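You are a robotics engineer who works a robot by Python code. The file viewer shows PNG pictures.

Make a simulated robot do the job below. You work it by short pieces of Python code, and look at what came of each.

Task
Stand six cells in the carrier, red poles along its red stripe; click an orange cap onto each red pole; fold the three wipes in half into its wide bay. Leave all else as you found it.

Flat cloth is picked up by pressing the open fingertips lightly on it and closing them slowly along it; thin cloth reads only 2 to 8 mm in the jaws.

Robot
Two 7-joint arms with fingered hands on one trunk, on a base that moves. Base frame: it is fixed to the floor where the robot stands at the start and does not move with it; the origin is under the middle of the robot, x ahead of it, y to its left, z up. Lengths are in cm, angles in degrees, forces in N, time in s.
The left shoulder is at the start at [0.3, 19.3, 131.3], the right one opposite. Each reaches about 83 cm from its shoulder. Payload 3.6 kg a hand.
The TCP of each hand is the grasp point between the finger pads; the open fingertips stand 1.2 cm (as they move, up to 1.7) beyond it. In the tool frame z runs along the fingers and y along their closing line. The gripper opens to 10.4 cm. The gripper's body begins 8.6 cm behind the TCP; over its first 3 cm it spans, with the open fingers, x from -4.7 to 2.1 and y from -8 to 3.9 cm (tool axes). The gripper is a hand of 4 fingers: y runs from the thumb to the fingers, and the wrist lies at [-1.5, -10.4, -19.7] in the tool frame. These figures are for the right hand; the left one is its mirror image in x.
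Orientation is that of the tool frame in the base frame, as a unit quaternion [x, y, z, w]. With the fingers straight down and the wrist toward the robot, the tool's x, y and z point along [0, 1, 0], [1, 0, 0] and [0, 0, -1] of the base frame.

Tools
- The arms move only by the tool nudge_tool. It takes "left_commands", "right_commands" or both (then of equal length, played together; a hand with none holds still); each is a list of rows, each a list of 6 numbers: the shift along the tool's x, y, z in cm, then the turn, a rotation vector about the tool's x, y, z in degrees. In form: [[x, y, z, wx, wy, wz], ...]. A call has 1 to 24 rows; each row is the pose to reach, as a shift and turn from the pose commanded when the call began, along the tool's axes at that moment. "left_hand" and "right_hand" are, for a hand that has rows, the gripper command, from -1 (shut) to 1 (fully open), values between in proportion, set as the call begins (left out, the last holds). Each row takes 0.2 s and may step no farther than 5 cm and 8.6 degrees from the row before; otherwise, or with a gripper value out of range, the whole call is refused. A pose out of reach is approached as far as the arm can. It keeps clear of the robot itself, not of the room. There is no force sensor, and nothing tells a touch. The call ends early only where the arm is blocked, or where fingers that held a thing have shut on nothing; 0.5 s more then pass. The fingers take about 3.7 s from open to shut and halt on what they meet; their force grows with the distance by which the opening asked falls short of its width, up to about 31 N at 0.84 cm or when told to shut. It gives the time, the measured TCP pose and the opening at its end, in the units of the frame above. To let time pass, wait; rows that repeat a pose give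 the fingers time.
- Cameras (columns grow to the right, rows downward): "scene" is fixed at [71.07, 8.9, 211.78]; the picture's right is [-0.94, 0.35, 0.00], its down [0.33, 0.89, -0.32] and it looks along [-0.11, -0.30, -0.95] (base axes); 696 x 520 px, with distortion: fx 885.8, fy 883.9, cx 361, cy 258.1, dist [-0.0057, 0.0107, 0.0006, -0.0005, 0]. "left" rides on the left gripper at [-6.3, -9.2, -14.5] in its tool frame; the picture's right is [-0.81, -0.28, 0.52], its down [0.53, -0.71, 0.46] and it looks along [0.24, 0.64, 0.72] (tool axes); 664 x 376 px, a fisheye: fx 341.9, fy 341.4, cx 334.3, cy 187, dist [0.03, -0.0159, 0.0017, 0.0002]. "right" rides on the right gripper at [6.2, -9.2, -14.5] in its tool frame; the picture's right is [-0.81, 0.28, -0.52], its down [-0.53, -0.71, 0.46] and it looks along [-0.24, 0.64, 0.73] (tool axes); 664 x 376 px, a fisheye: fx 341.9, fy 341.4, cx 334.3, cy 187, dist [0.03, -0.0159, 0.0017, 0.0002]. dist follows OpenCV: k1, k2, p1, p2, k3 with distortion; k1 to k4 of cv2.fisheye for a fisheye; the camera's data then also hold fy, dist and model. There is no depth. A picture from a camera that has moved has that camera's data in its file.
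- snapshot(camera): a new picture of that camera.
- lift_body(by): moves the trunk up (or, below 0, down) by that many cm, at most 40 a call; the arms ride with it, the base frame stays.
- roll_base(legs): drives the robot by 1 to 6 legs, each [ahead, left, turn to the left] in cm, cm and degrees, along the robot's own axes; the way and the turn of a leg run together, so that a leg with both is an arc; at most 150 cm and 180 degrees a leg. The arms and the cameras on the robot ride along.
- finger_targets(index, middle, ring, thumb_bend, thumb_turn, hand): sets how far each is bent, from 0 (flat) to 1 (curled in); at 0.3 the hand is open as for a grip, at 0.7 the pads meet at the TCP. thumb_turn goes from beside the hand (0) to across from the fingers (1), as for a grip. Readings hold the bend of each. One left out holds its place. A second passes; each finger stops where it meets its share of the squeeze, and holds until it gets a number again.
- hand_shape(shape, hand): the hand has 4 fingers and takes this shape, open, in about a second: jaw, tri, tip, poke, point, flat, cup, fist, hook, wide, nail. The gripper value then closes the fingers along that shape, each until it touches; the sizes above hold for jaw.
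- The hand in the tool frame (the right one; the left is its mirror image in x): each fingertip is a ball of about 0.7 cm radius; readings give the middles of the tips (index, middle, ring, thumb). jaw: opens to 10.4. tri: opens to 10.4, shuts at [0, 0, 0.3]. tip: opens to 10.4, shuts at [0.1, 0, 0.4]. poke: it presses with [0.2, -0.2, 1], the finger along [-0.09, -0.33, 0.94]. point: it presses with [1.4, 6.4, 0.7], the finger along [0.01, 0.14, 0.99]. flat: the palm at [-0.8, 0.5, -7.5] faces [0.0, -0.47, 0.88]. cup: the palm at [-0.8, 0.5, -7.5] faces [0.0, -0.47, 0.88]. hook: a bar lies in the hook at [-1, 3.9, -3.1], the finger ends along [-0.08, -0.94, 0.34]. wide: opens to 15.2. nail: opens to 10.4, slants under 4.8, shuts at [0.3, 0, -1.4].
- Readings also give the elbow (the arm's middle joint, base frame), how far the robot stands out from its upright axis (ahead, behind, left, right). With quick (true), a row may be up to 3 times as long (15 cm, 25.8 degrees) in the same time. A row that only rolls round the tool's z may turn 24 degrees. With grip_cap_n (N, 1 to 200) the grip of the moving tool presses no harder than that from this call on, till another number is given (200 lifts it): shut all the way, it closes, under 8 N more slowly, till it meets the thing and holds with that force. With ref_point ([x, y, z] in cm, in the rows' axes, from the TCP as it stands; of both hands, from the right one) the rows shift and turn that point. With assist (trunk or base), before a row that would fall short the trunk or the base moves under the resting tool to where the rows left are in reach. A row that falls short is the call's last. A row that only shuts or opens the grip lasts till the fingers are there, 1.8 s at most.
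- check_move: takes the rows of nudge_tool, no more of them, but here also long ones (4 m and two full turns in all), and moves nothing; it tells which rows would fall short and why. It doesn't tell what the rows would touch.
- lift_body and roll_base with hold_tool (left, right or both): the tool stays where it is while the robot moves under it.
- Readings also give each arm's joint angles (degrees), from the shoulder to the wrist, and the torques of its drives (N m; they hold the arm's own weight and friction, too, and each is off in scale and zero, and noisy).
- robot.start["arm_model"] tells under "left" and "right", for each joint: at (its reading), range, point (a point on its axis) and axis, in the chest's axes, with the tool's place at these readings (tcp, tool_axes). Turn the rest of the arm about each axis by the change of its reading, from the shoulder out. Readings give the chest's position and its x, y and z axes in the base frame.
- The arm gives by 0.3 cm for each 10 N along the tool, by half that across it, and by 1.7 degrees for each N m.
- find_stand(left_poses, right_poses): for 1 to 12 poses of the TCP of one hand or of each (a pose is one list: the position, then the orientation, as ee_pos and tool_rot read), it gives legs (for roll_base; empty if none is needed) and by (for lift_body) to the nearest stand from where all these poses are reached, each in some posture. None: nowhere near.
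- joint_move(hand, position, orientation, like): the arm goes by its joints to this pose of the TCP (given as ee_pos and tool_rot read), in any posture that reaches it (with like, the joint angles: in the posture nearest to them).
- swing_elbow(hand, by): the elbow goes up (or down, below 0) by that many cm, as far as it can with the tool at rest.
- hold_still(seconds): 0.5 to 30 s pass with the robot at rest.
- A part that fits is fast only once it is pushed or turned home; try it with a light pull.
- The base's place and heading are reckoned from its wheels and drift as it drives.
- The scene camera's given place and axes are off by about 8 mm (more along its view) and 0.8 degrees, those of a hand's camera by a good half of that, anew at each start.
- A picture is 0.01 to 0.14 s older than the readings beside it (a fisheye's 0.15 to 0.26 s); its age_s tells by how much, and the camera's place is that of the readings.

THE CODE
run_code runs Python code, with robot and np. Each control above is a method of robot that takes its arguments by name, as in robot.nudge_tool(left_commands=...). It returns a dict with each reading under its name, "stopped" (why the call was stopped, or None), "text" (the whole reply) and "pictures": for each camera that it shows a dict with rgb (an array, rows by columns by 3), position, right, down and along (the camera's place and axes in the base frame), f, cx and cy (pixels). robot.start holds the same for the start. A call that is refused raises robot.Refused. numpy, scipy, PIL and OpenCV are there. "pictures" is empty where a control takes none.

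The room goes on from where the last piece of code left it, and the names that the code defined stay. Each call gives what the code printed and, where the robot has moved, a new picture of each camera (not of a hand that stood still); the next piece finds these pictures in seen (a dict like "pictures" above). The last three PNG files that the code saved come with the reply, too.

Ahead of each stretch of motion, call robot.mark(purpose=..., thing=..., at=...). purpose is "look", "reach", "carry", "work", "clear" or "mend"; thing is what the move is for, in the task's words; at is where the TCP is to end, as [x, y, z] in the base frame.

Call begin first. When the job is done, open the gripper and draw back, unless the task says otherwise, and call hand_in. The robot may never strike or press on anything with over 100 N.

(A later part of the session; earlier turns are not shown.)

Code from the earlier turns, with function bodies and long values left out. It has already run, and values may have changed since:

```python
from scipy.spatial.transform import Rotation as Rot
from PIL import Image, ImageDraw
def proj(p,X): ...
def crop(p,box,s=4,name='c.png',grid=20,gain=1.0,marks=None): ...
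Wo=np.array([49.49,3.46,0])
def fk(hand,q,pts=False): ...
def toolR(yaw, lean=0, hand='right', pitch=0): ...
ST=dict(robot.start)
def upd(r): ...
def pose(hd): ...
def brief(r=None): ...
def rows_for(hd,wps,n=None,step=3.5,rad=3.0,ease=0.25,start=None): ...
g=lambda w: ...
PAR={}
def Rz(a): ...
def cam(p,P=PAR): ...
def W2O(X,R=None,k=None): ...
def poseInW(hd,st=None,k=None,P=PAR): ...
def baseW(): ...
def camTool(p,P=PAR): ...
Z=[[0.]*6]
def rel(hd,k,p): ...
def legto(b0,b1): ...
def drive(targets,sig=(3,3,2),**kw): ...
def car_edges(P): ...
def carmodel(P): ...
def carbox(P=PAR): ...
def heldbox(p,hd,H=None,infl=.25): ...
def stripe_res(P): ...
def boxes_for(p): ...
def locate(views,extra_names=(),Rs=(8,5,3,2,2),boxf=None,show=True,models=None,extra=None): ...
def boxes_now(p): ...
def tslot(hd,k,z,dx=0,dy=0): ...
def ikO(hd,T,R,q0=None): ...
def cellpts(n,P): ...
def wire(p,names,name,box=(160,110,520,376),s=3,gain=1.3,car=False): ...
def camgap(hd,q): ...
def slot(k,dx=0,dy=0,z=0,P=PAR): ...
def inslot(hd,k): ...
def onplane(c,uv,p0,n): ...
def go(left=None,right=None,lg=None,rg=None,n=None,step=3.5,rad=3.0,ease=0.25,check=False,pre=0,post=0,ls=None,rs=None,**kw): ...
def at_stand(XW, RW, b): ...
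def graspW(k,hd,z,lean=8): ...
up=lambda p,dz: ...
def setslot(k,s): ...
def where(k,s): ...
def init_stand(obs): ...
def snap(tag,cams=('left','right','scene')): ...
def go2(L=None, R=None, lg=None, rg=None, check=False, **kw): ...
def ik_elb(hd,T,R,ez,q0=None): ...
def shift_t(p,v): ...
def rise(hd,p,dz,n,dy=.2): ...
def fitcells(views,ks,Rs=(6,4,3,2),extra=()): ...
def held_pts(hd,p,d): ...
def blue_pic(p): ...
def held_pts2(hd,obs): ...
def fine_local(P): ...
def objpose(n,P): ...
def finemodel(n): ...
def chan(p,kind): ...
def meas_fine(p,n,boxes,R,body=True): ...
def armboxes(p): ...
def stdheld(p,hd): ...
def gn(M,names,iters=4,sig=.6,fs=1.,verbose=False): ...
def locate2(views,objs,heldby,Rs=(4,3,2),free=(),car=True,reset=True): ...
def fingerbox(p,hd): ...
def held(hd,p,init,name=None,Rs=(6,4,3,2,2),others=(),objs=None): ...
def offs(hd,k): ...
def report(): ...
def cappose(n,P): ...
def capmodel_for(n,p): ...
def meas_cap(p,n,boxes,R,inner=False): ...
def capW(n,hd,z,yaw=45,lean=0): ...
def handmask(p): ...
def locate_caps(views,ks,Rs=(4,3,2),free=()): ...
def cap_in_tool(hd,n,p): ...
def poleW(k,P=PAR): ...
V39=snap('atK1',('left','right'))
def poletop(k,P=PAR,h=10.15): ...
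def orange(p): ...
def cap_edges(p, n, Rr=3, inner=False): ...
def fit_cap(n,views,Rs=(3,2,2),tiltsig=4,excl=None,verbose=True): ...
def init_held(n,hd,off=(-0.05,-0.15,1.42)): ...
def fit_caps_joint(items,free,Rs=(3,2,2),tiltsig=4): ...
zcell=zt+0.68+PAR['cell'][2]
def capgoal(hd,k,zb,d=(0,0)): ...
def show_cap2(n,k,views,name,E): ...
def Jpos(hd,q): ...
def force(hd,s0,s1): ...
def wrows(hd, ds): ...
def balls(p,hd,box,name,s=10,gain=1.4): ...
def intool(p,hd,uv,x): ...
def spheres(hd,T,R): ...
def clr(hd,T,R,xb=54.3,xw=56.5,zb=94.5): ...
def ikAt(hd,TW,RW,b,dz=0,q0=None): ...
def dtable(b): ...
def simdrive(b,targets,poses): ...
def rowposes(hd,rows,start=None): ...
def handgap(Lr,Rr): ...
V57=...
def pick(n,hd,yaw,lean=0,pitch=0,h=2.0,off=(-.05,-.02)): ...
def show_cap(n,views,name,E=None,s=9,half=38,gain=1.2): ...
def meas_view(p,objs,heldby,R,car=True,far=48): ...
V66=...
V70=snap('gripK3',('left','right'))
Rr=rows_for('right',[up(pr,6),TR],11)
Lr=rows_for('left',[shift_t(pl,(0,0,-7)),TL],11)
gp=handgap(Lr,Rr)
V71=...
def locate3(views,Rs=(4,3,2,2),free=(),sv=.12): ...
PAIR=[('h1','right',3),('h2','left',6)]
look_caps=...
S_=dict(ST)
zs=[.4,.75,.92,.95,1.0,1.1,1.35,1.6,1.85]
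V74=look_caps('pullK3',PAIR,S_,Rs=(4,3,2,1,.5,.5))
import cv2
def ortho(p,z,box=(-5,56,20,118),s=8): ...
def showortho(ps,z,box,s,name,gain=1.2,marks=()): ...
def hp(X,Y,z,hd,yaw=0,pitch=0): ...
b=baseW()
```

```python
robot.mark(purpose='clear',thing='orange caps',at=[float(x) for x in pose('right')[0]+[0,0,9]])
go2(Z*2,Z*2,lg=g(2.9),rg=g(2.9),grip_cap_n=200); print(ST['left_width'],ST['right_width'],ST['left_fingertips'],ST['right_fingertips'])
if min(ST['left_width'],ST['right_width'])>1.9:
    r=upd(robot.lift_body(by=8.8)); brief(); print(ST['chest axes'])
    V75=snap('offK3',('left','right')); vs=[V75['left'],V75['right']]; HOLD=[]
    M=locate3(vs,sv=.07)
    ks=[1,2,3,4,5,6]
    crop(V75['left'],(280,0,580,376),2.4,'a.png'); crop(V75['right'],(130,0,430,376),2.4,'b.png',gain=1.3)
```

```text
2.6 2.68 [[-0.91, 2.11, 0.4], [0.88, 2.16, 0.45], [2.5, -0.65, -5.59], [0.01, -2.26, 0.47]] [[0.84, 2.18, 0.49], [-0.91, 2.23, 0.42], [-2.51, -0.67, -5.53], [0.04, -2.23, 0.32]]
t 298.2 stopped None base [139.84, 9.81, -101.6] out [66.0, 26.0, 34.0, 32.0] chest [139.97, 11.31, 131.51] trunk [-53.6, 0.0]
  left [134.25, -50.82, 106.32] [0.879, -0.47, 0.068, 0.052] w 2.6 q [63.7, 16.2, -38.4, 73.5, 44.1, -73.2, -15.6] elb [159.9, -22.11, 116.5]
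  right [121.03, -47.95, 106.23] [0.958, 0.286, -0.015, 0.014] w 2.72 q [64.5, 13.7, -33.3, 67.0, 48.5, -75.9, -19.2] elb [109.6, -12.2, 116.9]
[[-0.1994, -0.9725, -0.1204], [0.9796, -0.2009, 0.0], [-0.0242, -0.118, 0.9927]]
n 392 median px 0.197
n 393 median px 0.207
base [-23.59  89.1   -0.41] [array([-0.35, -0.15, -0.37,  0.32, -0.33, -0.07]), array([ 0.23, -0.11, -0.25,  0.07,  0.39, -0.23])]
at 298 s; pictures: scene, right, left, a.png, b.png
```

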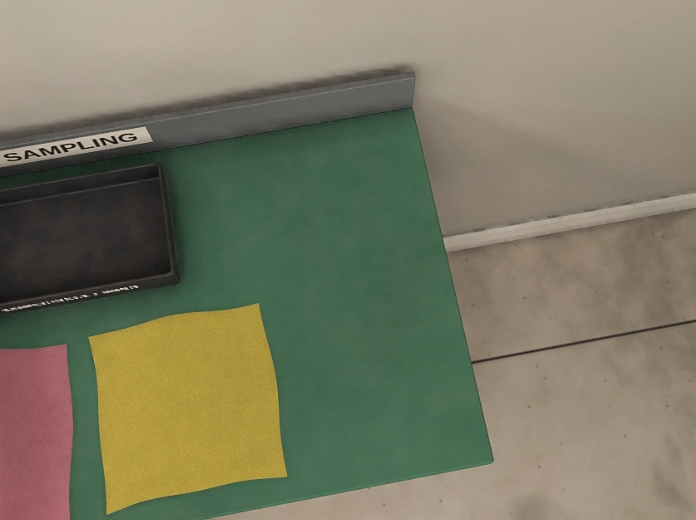

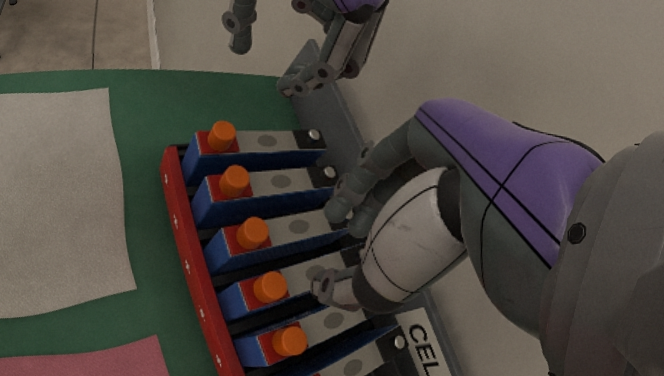

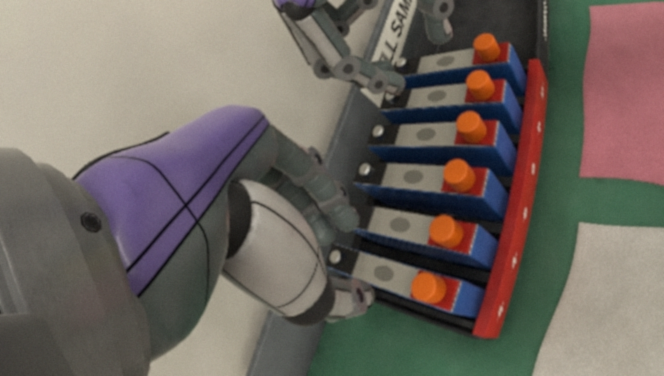

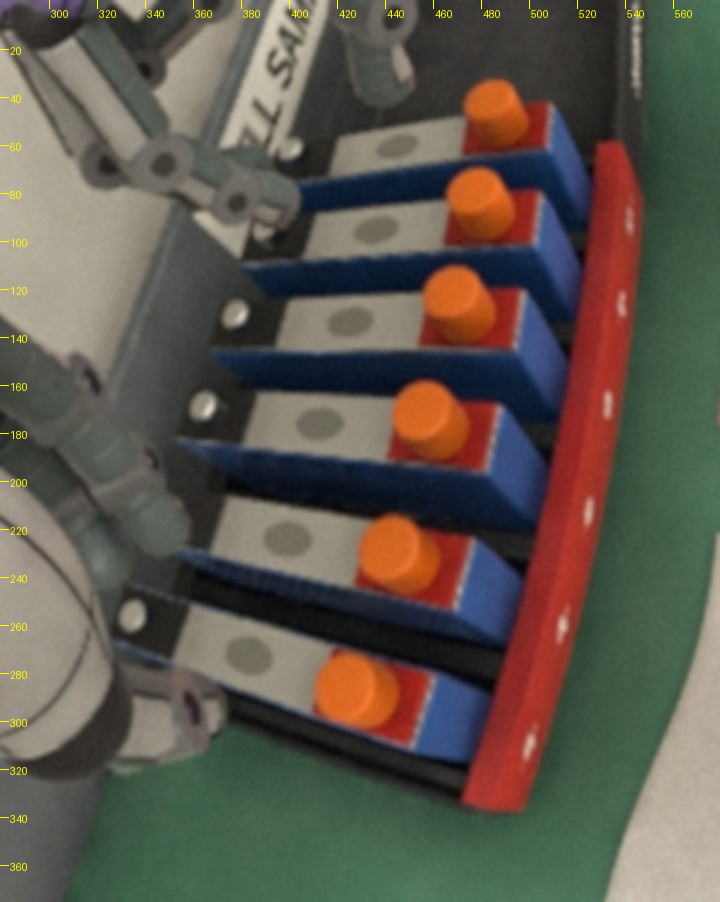

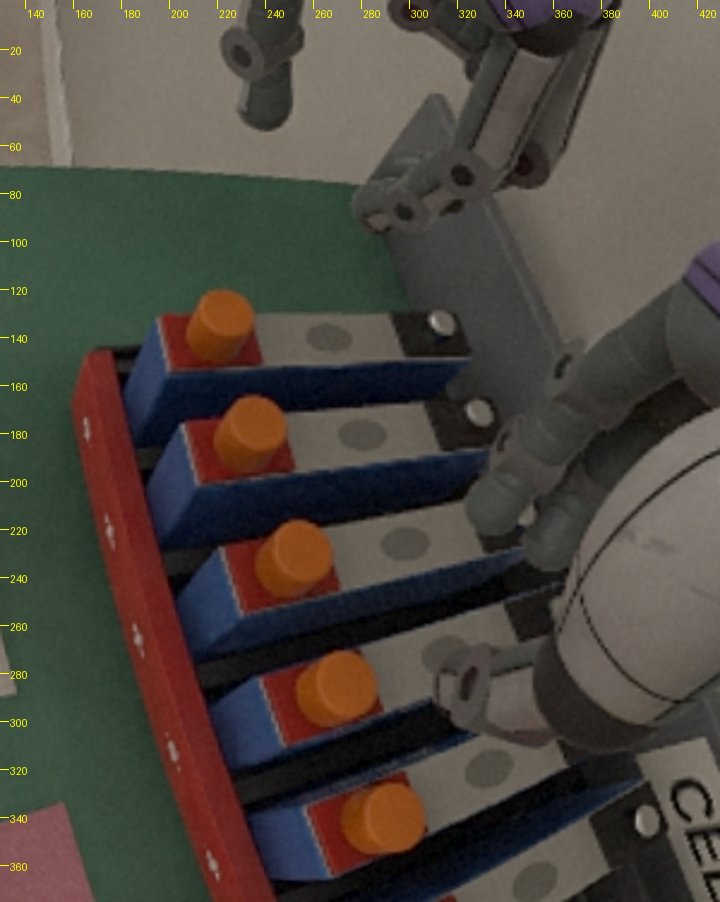

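```python
V76=snap('offK3b',('left','right')); vs=[V76['left'],V76['right']]; brief()
M=locate3(vs,sv=.1)
for k in range(1,7): PAR[f'c{k}']=np.r_[poleW(k)[:2],zcell+.2,0,0]
ks=[2,3,4,5,6]
E=fit_caps_joint([(f'c{k}',vs) for k in ks],[f'c{k}' for k in ks],Rs=(2,1,.5,.5),tiltsig=.5)
for k in ks: print(k,(PAR[f'c{k}'][:3]-np.r_[poleW(k)[:2],zcell]).round(2))
b=baseW()
for hd,X,Y in(('left',16.05,107.8),('right',15.55,89.4)):
    for z in(86.8,100):
        print(hd,z,ikAt(hd,*hp(X,Y,z,hd,-1.5),b))
for bb in((-19,55,0),):
  for hd,s in(('left',1),('right',-1)):
    for X,Y,z,pt_ in((48,55.1,100,-20),(48,55.1,97,-20),(38.7,55.1,90.5,-20),(15.3,69,86.8,0),(15.3,69,100,-15),(15,40.7,86.8,0)):
        print(' ',hd,X,Y,z,ikAt(hd,*hp(X,Y+s*9.2,z,hd,0,pt_),bb))
```

```text
t 298.2 stopped None base [139.84, 9.81, -101.6] out [66.0, 26.0, 34.0, 32.0] chest [139.97, 11.31, 131.51] trunk [-53.6, 0.0]
  left [134.25, -50.82, 106.32] [0.879, -0.47, 0.068, 0.052] w 2.6 q [63.7, 16.2, -38.4, 73.5, 44.1, -73.2, -15.6] elb [159.9, -22.11, 116.5]
  right [121.03, -47.95, 106.23] [0.958, 0.286, -0.015, 0.014] w 2.72 q [64.5, 13.7, -33.3, 67.0, 48.5, -75.9, -19.2] elb [109.6, -12.2, 116.9]
n 392 median px 0.204
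n 391 median px 0.195
base [-23.56  89.08  -0.41] [array([-0.41, -0.19, -0.43,  0.22, -0.21, -0.04]), array([ 0.26, -0.15, -0.29,  0.03,  0.29, -0.2 ])]
{'c2': array([36.66, 77.12, 95.57,  0.05,  0.24]), 'c3': array([36.77, 81.61, 95.61,  0.04,  0.08]), 'c4': array([36.91, 86.15, 95.63, -0.12, -0.07]), 'c5': array([36.83, 90.92, 95.61,  0.26,  0.34]), 'c6': array([36.95, 95.48, 95.56, -0.14,  0.27])} 302 0.18
2 [ 0.01 -0.01  0.16]
3 [ 0.06 -0.04  0.2 ]
4 [-0.   -0.01  0.22]
5 [-0.01  0.02  0.2 ]
6 [0.01 0.02 0.15]
left 86.8 (array([  7.,  29., -20., 113.,  10., -68.,  29.]), np.float64(0.0), np.float64(38.0), array([-20., 122., 104.]), (np.float64(-3.6), np.float64(8.8)))
left 100 (array([ 18.,  33., -17., 130.,  21., -93.,  32.]), np.float64(0.0), np.float64(30.7), array([-15., 124., 106.]), (np.float64(-2.0), np.float64(9.3)))
right 86.8 (array([ 17.,   5., -42., 103., -15., -80.,  44.]), np.float64(0.0), np.float64(42.0), array([-16.,  69., 101.]), (np.float64(-4.6), np.float64(8.2)))
right 100 (array([  36.,   10.,  -50.,  119.,   -0., -106.,   51.]), np.float64(0.0), np.float64(35.5), array([ -7.,  66., 105.]), (np.float64(-3.1), np.float64(8.9)))
  left 48 55.1 100 (array([ 51.,   7., -29.,  67.,  -1., -52.,  30.]), np.float64(0.0), np.float64(53.3), array([  5.,  76., 111.]), (np.float64(-4.6), np.float64(8.3)))
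  left 48 55.1 97 (array([ 49.,   6., -28.,  63.,  -3., -47.,  31.]), np.float64(0.0), np.float64(54.2), array([  4.,  76., 110.]), (np.float64(-4.9), np.float64(8.1)))
  left 38.7 55.1 90.5 (array([ 27.,   4., -21.,  83., -12., -48.,  28.]), np.float64(0.0), np.float64(48.8), array([ -5.,  75., 103.]), (np.float64(-4.6), np.float64(8.3)))
  left 15.3 69 86.8 (array([ -5.,  38., -15., 121.,  13., -64.,  34.]), np.float64(0.01), np.float64(34.7), array([-21.,  93., 106.]), (np.float64(-4.5), np.float64(8.4)))
  left 15.3 69 100 (array([ -6.,   6.,  13., 138.,  16., -75.,  -4.]), np.float64(2.43), np.float64(27.0), array([-23.,  78., 100.]), (np.float64(1.3), np.float64(9.4)))
  left 15 40.7 86.8 (array([ 16.,   5., -53., 106., -19., -85.,  52.]), np.float64(0.0), np.float64(40.8), array([-12.,  74., 101.]), (np.float64(-5.2), np.float64(7.9)))
  right 48 55.1 100 (array([ 50.,   5., -26.,  67.,  -3., -52.,  28.]), np.float64(0.0), np.float64(53.3), array([  5.,  34., 110.]), (np.float64(-4.4), np.float64(8.3)))
  right 48 55.1 97 (array([ 48.,   3., -25.,  63.,  -5., -47.,  29.]), np.float64(0.0), np.float64(54.2), array([  4.,  35., 110.]), (np.float64(-4.7), np.float64(8.1)))
  right 38.7 55.1 90.5 (array([ 26.,   1., -17.,  83., -14., -47.,  24.]), np.float64(0.0), np.float64(48.8), array([ -5.,  36., 103.]), (np.float64(-4.2), np.float64(8.4)))
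  right 15.3 69 86.8 (array([ 15.,   4., -51., 106., -20., -84.,  50.]), np.float64(0.0), np.float64(40.8), array([-12.,  36., 101.]), (np.float64(-5.0), np.float64(7.9)))
  right 15.3 69 100 (array([ 20.,   4., -58., 125., -31., -98.,  48.]), np.float64(0.0), np.float64(33.0), array([-10.,  36., 101.]), (np.float64(-3.6), np.float64(8.7)))
  right 15 40.7 86.8 (array([ -8.,  29.,  -8., 122.,  12., -66.,  23.]), np.float64(0.01), np.float64(34.3), array([-23.,  21., 104.]), (np.float64(-2.9), np.float64(8.9)))
at 298 s; pictures: none, as the robot has not moved
```

```python
r=robot.snapshot(camera='left'); print([k for k in r if k not in('pictures','text')]); print(r['text'][:600])
for V in(V74,V75,V76):
    for hd in('left','right'):
        p=V[hd]; T=np.array(p['st'][hd+'_ee_pos']); R=Rot.from_quat(p['st'][hd+'_tool_rot']).as_matrix()
        Tw,Rw=poseInW(hd,p['st'],p['stand']); print(hd,(R.T@(np.array(p['position'])-T)).round(2),'true-told cam (W)',(Rw@(camTool(p)['position']-camTool(V70[hd])['position'])).round(2))
```

```text
['stopped', 'taken']
taken
left [ -6.3   -9.12 -14.38] true-told cam (W) [ 0.05 -0.04 -0.12]
right [  6.24  -9.13 -14.45] true-told cam (W) [-0.1  -0.   -0.11]
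left [ -6.32  -9.13 -14.42] true-told cam (W) [-0.05  0.02  0.54]
right [  6.2   -9.11 -14.52] true-told cam (W) [ 0.02 -0.09  0.38]
left [ -6.32  -9.13 -14.42] true-told cam (W) [-0.06  0.01  0.64]
right [  6.2   -9.11 -14.52] true-told cam (W) [ 0.02 -0.08  0.44]
at 298 s; pictures: none, as the robot has not moved
```

```python
WL,WR=(16.05,107.8),(15.55,89.4)
GL,GR=W2O(*hp(*WL,89.0,'left',-1.5)),W2O(*hp(*WR,89.0,'right',-1.5))
ML,MR=W2O(*hp(WL[0]+1,WL[1],98,'left',-1.5)),W2O(*hp(WR[0]+1,WR[1],98,'right',-1.5))
Lr=rows_for('left',[ML,GL],14,rad=6); Rr=rows_for('right',[MR,GR],14,rad=6); gp=handgap(Lr,Rr); print(gp)
if go2(Lr,Rr,check=True) and gp.min()>0.5:
    robot.mark(purpose='reach',thing='white wipe',at=[float(x) for x in GR[0]-[0,0,2.2]])
    go2(Lr,Rr,lg=g(4.9),rg=g(4.9)); brief()
    V77=snap('hoverW1',('left','right'))
    for hd in('left','right'): print(hd,poseInW(hd)[0].round(2),ST[hd+'_fingertips'])
    showortho([V77['left'],V77['right']],85.7,(-3,40,78,118),16,'a.png',marks=[poseInW(hd)[0][:2] for hd in('left','right')])
```

```text
Traceback (most recent call last):
  File "code148", line 3, in <module>
    GL,GR=W2O(*hp(*WL,89.0,'left',-1.5)),W2O(*hp(*WR,89.0,'right',-1.5))
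          ~~~^^^^^^^^^^^^^^^^^^^^^^^^^^^
  File "code13", line 12, in W2O
    Rm,t=o2w(STAND[0] if k is None else k)
         ~~~^^^^^^^^^^^^^^^^^^^^^^^^^^^^^^
  File "code12", line 17, in o2w
    return WR.T@R, WR.T@(t-Wo)
           ^^^^
AttributeError: 'tuple' object has no attribute 'T'
at 298 s; pictures: none, as the robot has not moved
```

```python
import linecache,re
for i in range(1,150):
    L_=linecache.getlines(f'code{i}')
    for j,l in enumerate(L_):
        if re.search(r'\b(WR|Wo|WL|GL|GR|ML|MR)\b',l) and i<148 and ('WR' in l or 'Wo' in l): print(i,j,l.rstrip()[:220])
print(Wo)
```

```text
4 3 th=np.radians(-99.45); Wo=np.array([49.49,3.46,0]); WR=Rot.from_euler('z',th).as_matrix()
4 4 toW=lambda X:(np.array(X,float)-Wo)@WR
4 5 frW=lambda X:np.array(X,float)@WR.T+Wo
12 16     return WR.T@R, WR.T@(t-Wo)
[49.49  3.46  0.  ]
at 298 s; pictures: none, as the robot has not moved
```

```python
WR=Rot.from_euler('z',np.radians(-99.45)).as_matrix(); print(baseW(),poseInW('left')[0],poseInW('right')[0])
assert np.allclose(baseW(),[-23.56,89.08,-0.41],atol=.02)
pinL,pinR=(16.05,107.8),(15.55,89.4)
GL,GR=W2O(*hp(*pinL,89.0,'left',-1.5)),W2O(*hp(*pinR,89.0,'right',-1.5))
ML,MR=W2O(*hp(pinL[0]+1,pinL[1],98,'left',-1.5)),W2O(*hp(pinR[0]+1,pinR[1],98,'right',-1.5))
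Lr=rows_for('left',[ML,GL],14,rad=6); Rr=rows_for('right',[MR,GR],14,rad=6); gp=handgap(Lr,Rr); print(gp)
if go2(Lr,Rr,check=True) and gp.min()>0.5:
    robot.mark(purpose='reach',thing='white wipe',at=[float(x) for x in GR[0]-[0,0,2.2]])
    go2(Lr,Rr,lg=g(4.9),rg=g(4.9)); brief()
    V77=snap('hoverW1',('left','right'))
    for hd in('left','right'): print(hd,poseInW(hd)[0].round(2),ST[hd+'_fingertips'])
    showortho([V77['left'],V77['right']],85.7,(-3,40,78,118),16,'a.png',marks=[poseInW(hd)[0][:2] for hd in('left','right')])
```

```text
[-23.56  89.08  -0.41] [ 37.    95.37 106.32] [ 36.75  81.84 106.23]
[4.5 4.9 5.7 6.7 6.  4.7 3.4 2.3 1.2 0.8 1.  1.  1.  1. ]
14 rows: every row is in reach
t 302.1 stopped None base [139.84, 9.81, -101.6] out [46.0, 26.0, 44.0, 31.0] chest [139.98, 11.34, 131.5] trunk [-53.6, 0.0]
  left [150.5, -32.64, 89.3] [0.994, -0.111, 0.0, 0.001] w 4.48 q [11.4, 36.7, -26.5, 117.4, 13.5, -71.1, 37.4] elb [174.8, -2.5, 105.7]
  right [132.5, -28.64, 89.16] [0.994, -0.111, 0.0, 0.004] w 4.68 q [26.8, 13.0, -53.2, 106.8, -6.9, -86.6, 55.4] elb [113.6, 2.3, 102.8]
left [ 16.02 107.78  89.3 ] [[-0.93, 3.27, 0.4], [0.78, 3.26, 0.31], [2.5, -0.65, -5.59], [-0.02, -3.24, 0.35]]
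right [15.59 89.34 89.16] [[0.75, 3.16, 0.38], [-0.91, 3.09, 0.39], [-2.51, -0.67, -5.53], [0.07, -3.25, 0.32]]
at 302 s; pictures: scene, right, left, a.png
```

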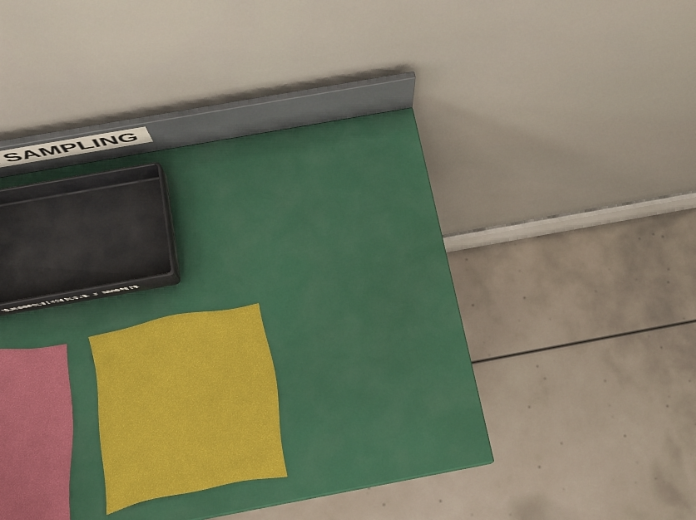

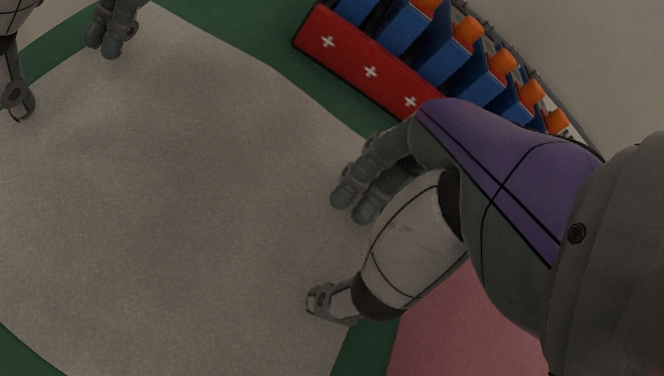

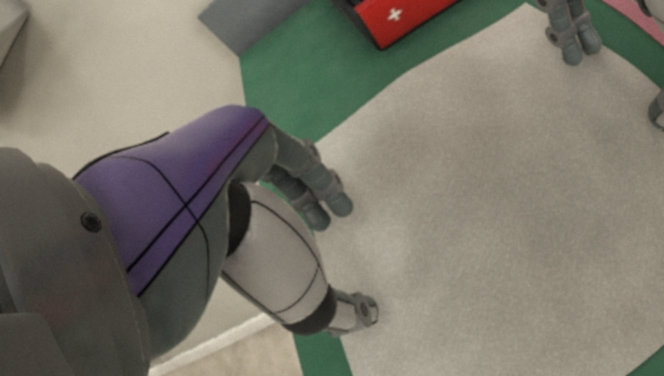

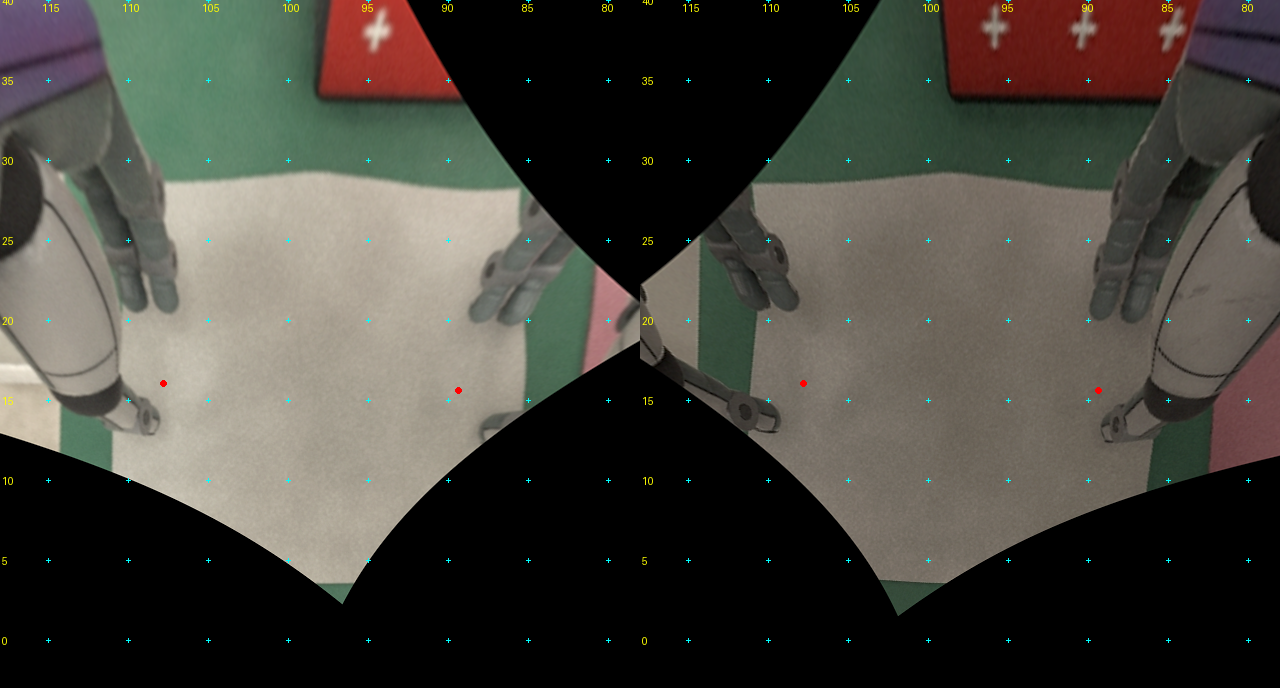

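```python
S0=dict(ST)
def fW(hd,s0=None): return (Rz(-ST['robot x, y, heading'][2])@np.array(ST['chest axes']).T@force(hd,s0 or S0,ST)[0]).round(1)
fr=[.3,.6,.82,.94,1]
go2(wrows('left',[(0,0,-2.55*f) for f in fr]),wrows('right',[(0,0,-2.41*f) for f in fr])); brief()
for hd in('left','right'): print(hd,poseInW(hd)[0].round(2),fW(hd),ST[hd+'_fingertips'])
V78=snap('touchW1',('left','right'))
crop(V78['left'],(260,150,440,350),4,'a.png'); crop(V78['right'],(0,0,180,150),4,'b.png',gain=1.4)
```

```text
t 303.5 stopped None base [139.83, 9.81, -101.6] out [46.0, 26.0, 44.0, 31.0] chest [139.98, 11.5, 131.53] trunk [-53.6, 0.0]
  left [150.48, -32.67, 87.16] [0.994, -0.112, 0.0, 0.004] w 4.96 q [10.2, 35.6, -27.2, 113.8, 11.4, -66.9, 37.3] elb [174.4, -1.9, 105.3]
  right [132.52, -28.72, 87.24] [0.994, -0.111, 0.0, 0.004] w 4.92 q [26.5, 13.2, -54.4, 103.4, -7.3, -83.1, 57.1] elb [113.6, 2.5, 102.8]
left [ 16.05 107.76  87.16] [-1.9 -1.4 -8.9] [[-0.93, 3.27, 0.4], [0.78, 3.26, 0.31], [2.5, -0.65, -5.59], [0.06, -3.29, 0.28]]
right [15.66 89.38 87.24] [  4.9   3.8 -15.9] [[0.75, 3.16, 0.38], [-0.91, 3.09, 0.39], [-2.51, -0.67, -5.53], [0.07, -3.25, 0.32]]
at 303 s; pictures: scene, right, left, a.png, b.png
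```

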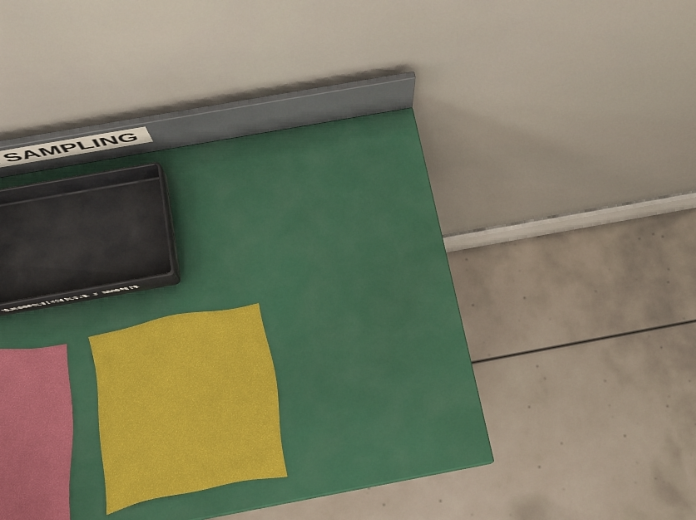

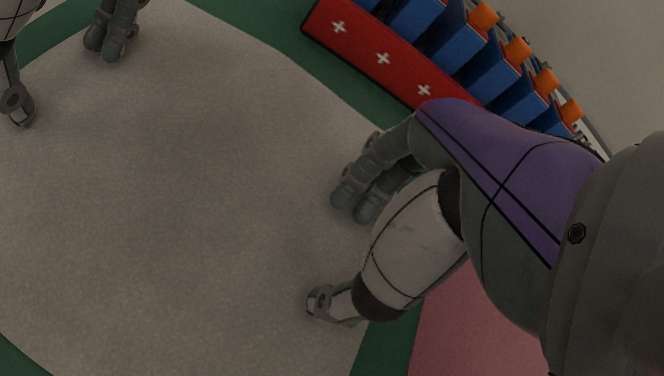

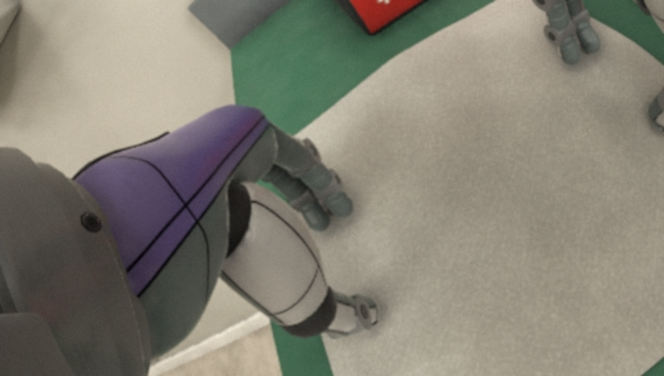

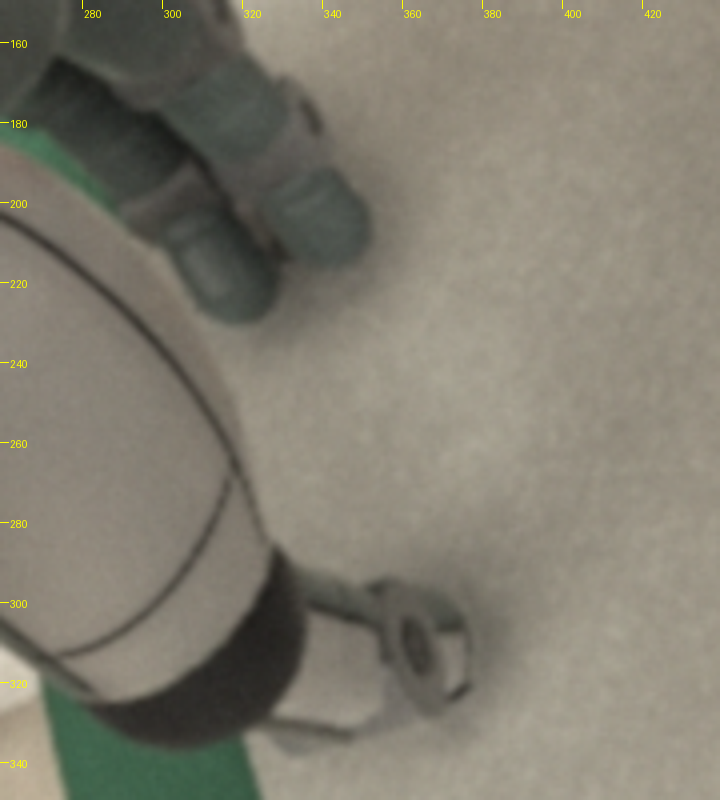

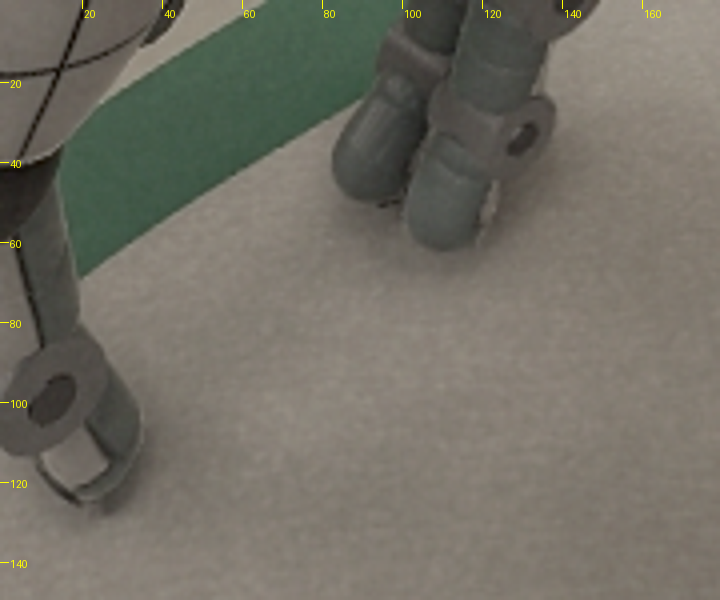

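```python
def wrench(hd,s0,s1):
    q=np.array(s1[hd+'_joint angles'],float); T0,A0=fk(hd,q)[:2]; J=[]
    for j in range(7):
        T1,A1=fk(hd,q+np.eye(7)[j]*.01)[:2]; J.append(np.r_[A0.T@(T1-T0)/100,A0.T@Rot.from_matrix(A1@A0.T).as_rotvec()]/np.radians(.01))
    J=np.array(J); dt=np.array(s1[hd+'_joint torques'])-np.array(s0[hd+'_joint torques']); w=1/np.array([.7,.7,.5,.5,.2,.15,.1])
    A=np.vstack([J*w[:,None],np.diag([.15,.15,0,0,0,5])]); x=np.linalg.lstsq(A,np.r_[dt*w,np.zeros(6)],rcond=None)[0]; sd=np.sqrt(np.diag(np.linalg.inv(A.T@A)))
    return x.round(2),sd.round(2),dt.round(2)
for hd in('left','right'):
    x,sd,dt=wrench(hd,S0,ST); print(hd,x,sd,dt,'centre of pressure x,y (cm)',round(-x[4]/x[2]*100,1),round((x[3]+x[1]*.014)/x[2]*100,1))
```

```text
left [-1.15 -2.61  9.39 -0.46  0.09 -0.04] [1.42 2.55 1.63 0.53 0.31 0.16] [-4.6  -0.84 -2.68 -2.53  0.54 -0.8  -0.09] centre of pressure x,y (cm) -1.0 -5.3
right [ 3.71  3.92 14.36  0.35 -0.37  0.1 ] [1.59 1.97 1.51 0.44 0.32 0.16] [-3.71  1.07 -2.17 -4.72  0.99 -0.4  -0.07] centre of pressure x,y (cm) 2.6 2.8
at 303 s; pictures: none, as the robot has not moved
```

```python
robot.mark(purpose='work',thing='white wipe, pinch its middle line',at=[float(x) for x in pose('right')[0]])
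go2(wrows('left',[(0,0,.03)]*10),wrows('right',[(0,0,.2)]*10),lg=-1,rg=-1,grip_cap_n=200); brief()
for hd in('left','right'): print(hd,poseInW(hd)[0].round(2),fW(hd),ST[hd+'_fingertips'])
V79=snap('pinchW1',('left','right'))
showortho([V79['left'],V79['right']],85.85,(-3,40,78,118),16,'a.png',marks=[poseInW(hd)[0][:2] for hd in('left','right')])
```

```text
STOPPED stopped in row 9 (left hand): the held thing left the tool; the commanded pose is now the measured one
t 305.9 stopped stopped in row 9 (left hand): the held thing left the tool; the commanded pose is now the measured one base [139.83, 9.81, -101.6] out [44.0, 26.0, 44.0, 31.0] chest [139.96, 11.38, 131.51] trunk [-53.6, 0.0]
  left [150.45, -32.75, 87.24] [0.994, -0.111, 0.0, 0.002] w 0.0 q [10.5, 35.6, -27.2, 114.0, 11.8, -67.4, 37.2] elb [174.3, -2.0, 105.4]
  right [132.43, -28.87, 87.33] [0.994, -0.111, 0.001, 0.006] w 0.84 q [26.5, 13.4, -54.3, 103.7, -7.4, -83.0, 57.1] elb [113.5, 2.5, 102.7]
left [ 16.13 107.75  87.24] [ 4.4 -3.1 -9.4] [[-0.92, 0.89, 0.35], [0.94, 0.08, 0.41], [2.5, -0.64, -5.53], [-0.11, -0.78, 0.38]]
right [15.82 89.32 87.33] [-0.8 -1.  -0.7] [[0.75, -0.27, 0.18], [-0.87, -0.02, -0.18], [-2.48, -0.73, -5.89], [0.01, -0.54, -0.22]]
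at 306 s; pictures: scene, right, left, a.png
```

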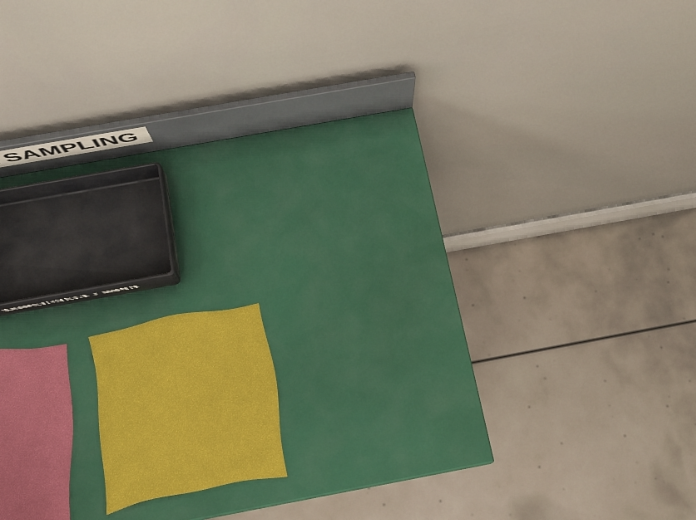

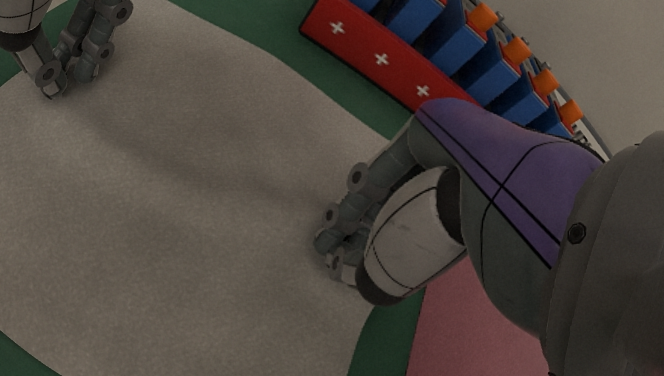

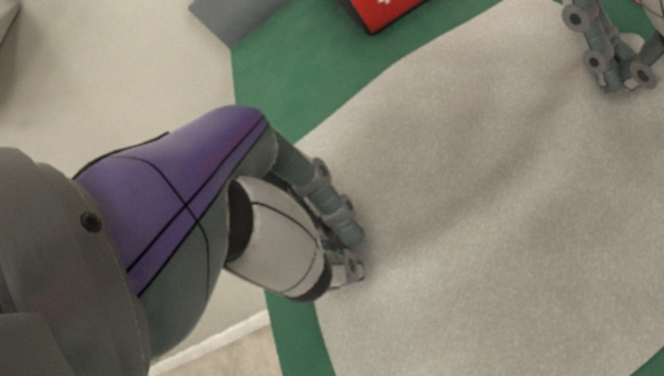

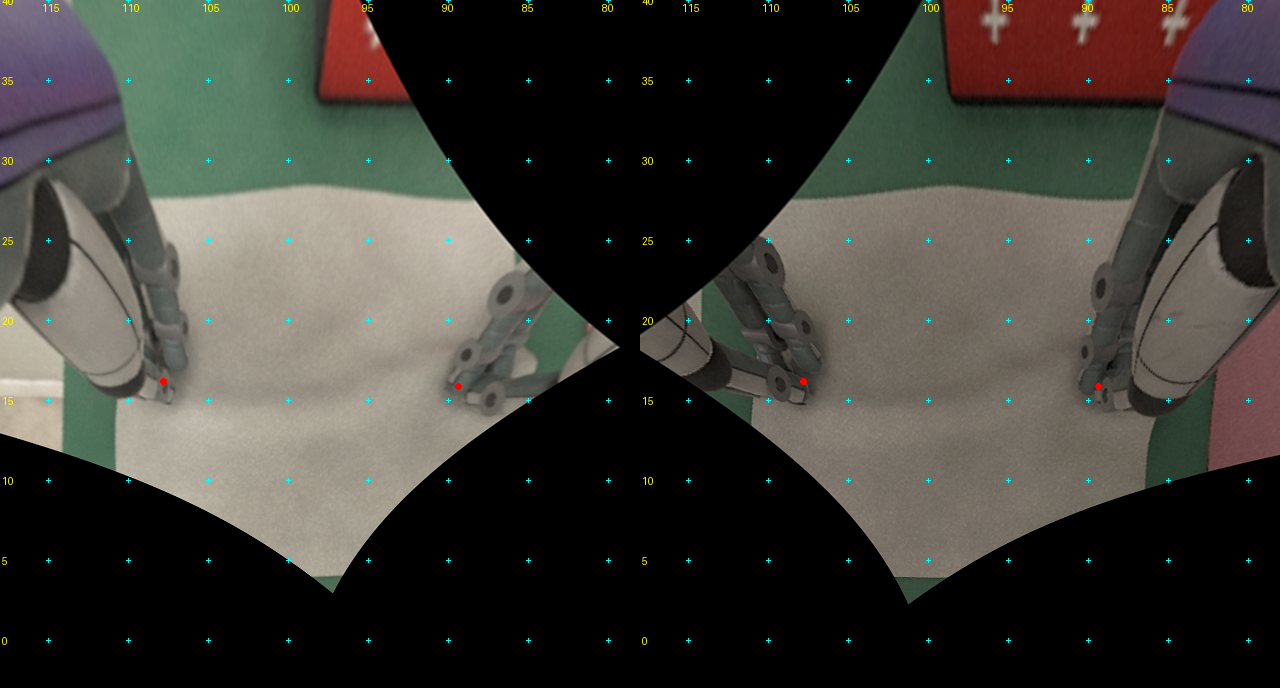

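```python
crop(V79['left'],(530,0,664,130),7,'a.png',gain=1.1,grid=10); crop(V79['right'],(0,10,150,140),7,'b.png',gain=1.6,grid=10)
I1=crop(V79['left'],(280,170,420,340),5,'c.png'); I2=crop(V79['right'],(270,170,410,340),5,'c.png',gain=1.6); Image.fromarray(np.hstack([np.array(I1),np.array(I2)])).save('c.png')
print({k:v for k,v in ST.items() if 'bend' in k or 'finger' in k})
```

```text
{'left_bend': [0.67, 0.71, 0.95, 0.7, 1.0], 'left_fingertips': [[-0.92, 0.89, 0.35], [0.94, 0.08, 0.41], [2.5, -0.64, -5.53], [-0.11, -0.78, 0.38]], 'right_bend': [0.72, 0.73, 0.97, 0.64, 1.0], 'right_fingertips': [[0.75, -0.27, 0.18], [-0.87, -0.02, -0.18], [-2.48, -0.73, -5.89], [0.01, -0.54, -0.22]]}
at 306 s; pictures: a.png, b.png, c.png
```

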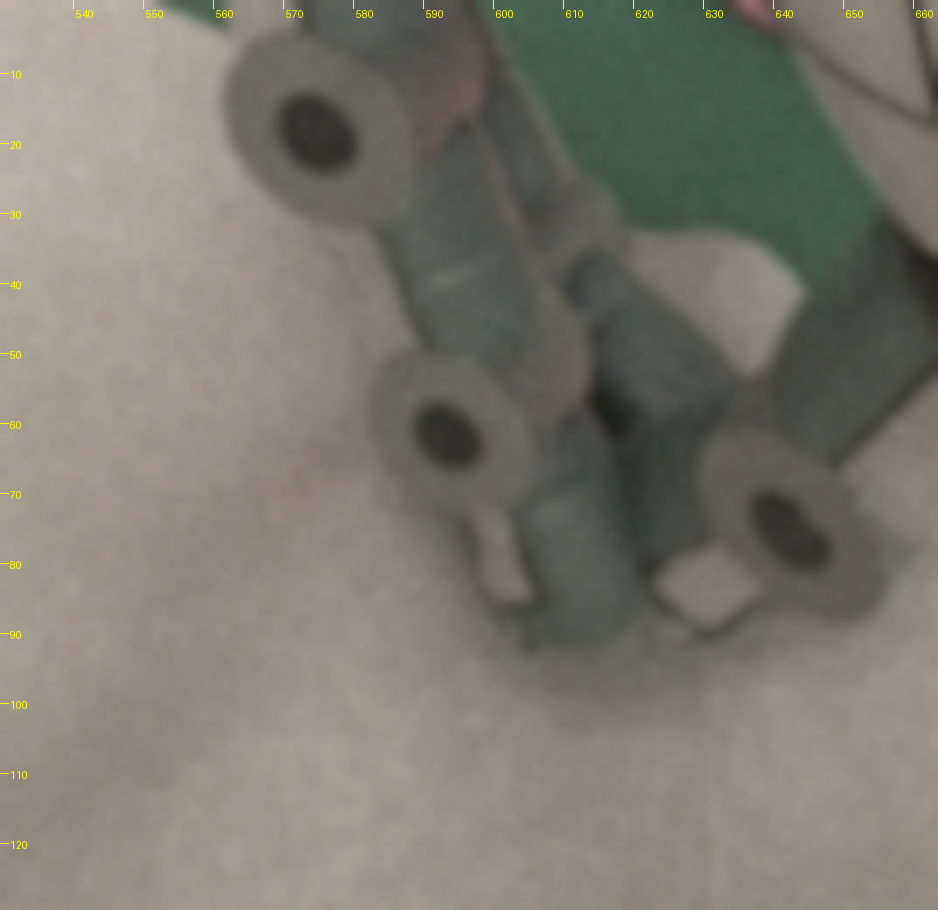

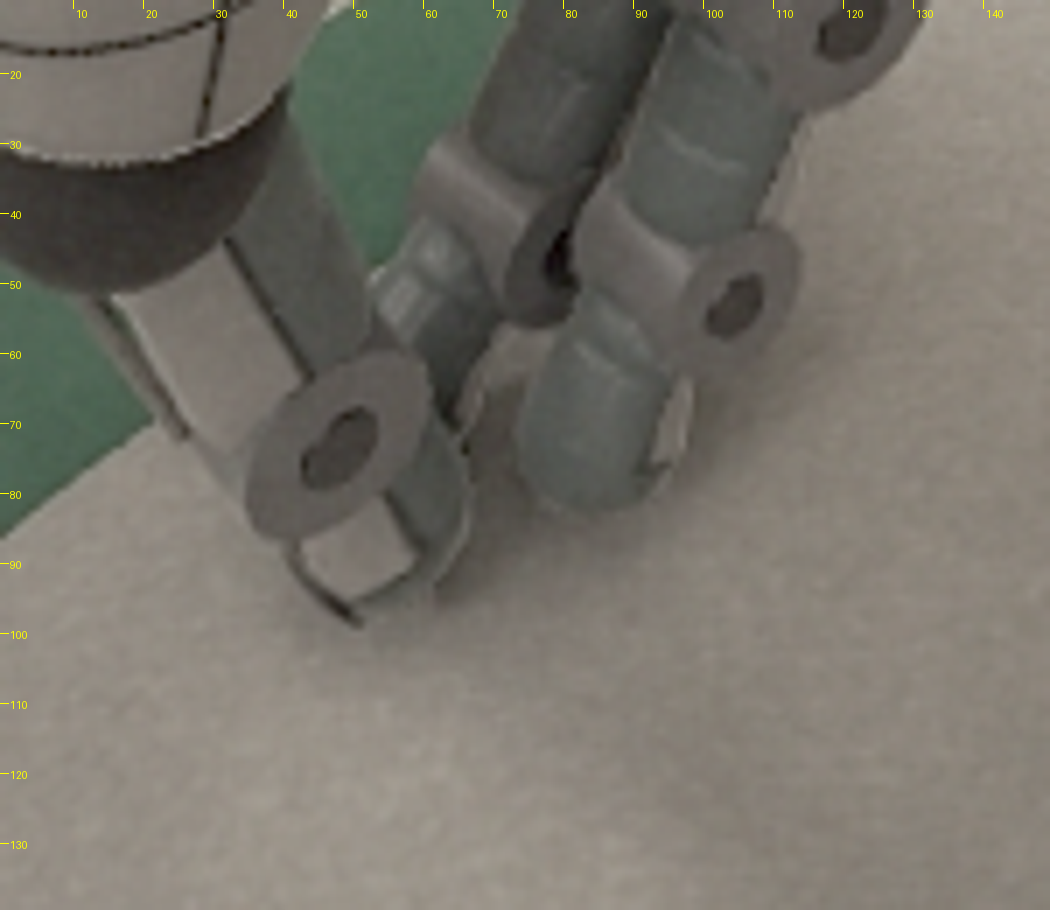

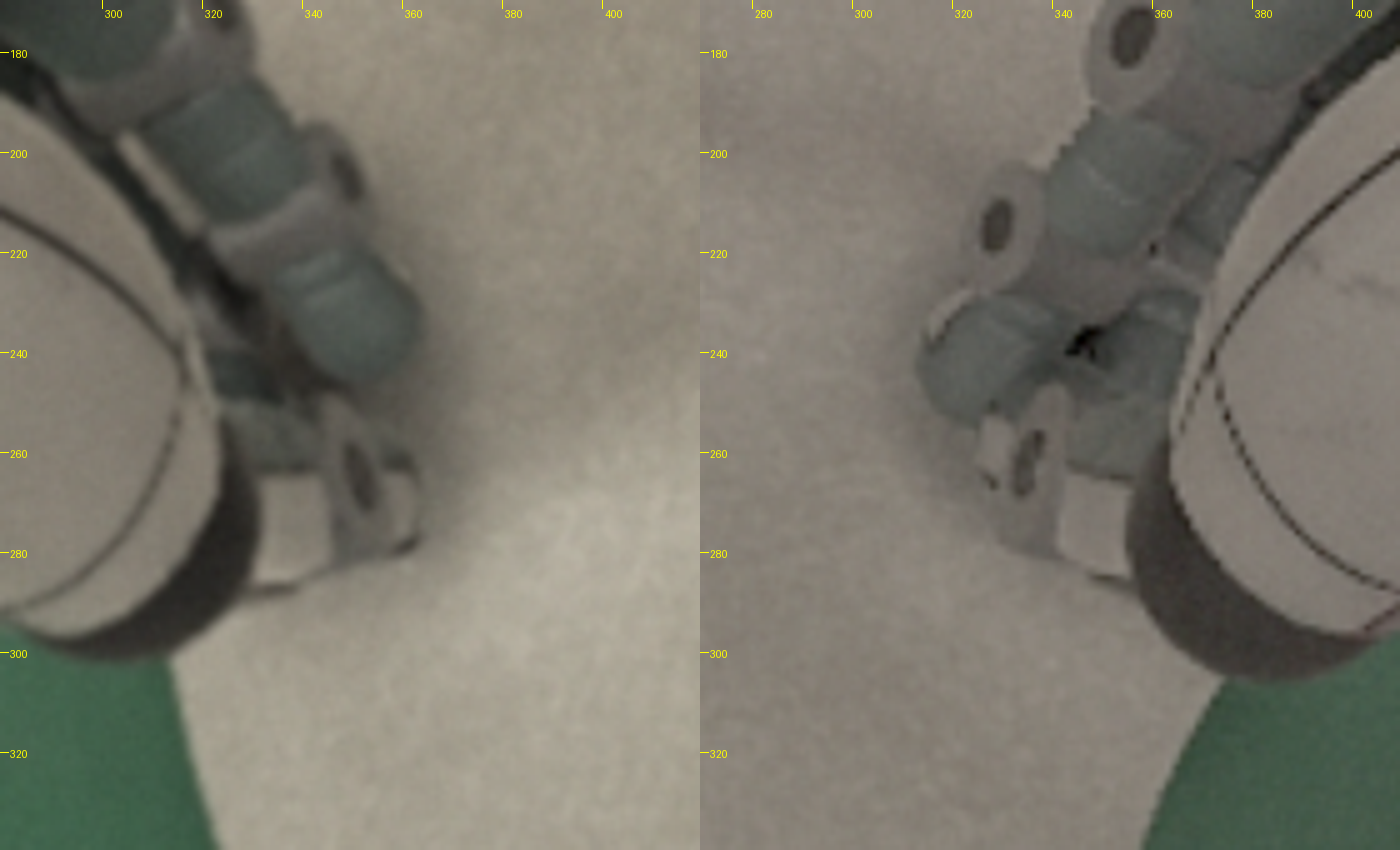

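```python
robot.mark(purpose='mend',thing='white wipe, pinch again from a wider opening',at=[float(x) for x in pose('right')[0]+[0,0,2.3]])
zs=[.5,1.3,2.0,2.3]
go2(wrows('left',[(-.1,0,z) for z in zs]),wrows('right',[(-.2,0,z) for z in zs]))
V80=snap('upW1',('left','right'))
for hd in('left','right'): upd(robot.hand_shape(shape='jaw',hand=hd))
brief()
for hd in('left','right'): print(hd,poseInW(hd)[0].round(2),ST[hd+'_fingertips'])
V81=snap('jawW1',('left','right'))
showortho([V81['left'],V81['right']],85.85,(-3,40,78,118),16,'a.png',marks=[poseInW(hd)[0][:2] for hd in('left','right')])
I1=crop(V80['left'],(280,0,664,376),2,'b.png'); I2=crop(V80['right'],(0,0,420,376),2,'b.png',gain=1.5); Image.fromarray(np.hstack([np.array(I1),np.array(I2)])).save('b.png')
```

```text
t 309.6 stopped None base [139.84, 9.81, -101.6] out [47.0, 26.0, 44.0, 31.0] chest [139.99, 11.37, 131.52] trunk [-53.6, 0.0]
  left [150.53, -32.61, 89.27] [0.994, -0.111, 0.0, 0.001] w 9.48 q [11.2, 36.5, -26.3, 117.3, 13.4, -71.0, 37.2] elb [174.7, -2.4, 105.7]
  right [132.48, -28.68, 89.6] [0.994, -0.111, 0.0, 0.006] w 9.84 q [27.2, 13.3, -53.4, 107.4, -6.6, -87.1, 55.7] elb [113.5, 2.2, 102.9]
left [ 15.98 107.8   89.27] [[-0.62, 5.88, 0.34], [1.19, 5.88, 0.44], [2.68, 5.97, -0.06], [-0.03, -5.86, 0.05]]
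right [15.63 89.33 89.6 ] [[0.7, 5.4, 0.49], [-1.14, 5.63, 0.5], [-2.76, 5.24, 0.12], [-0.02, -5.69, 0.32]]
at 311 s; pictures: scene, right, left, a.png, b.png
```

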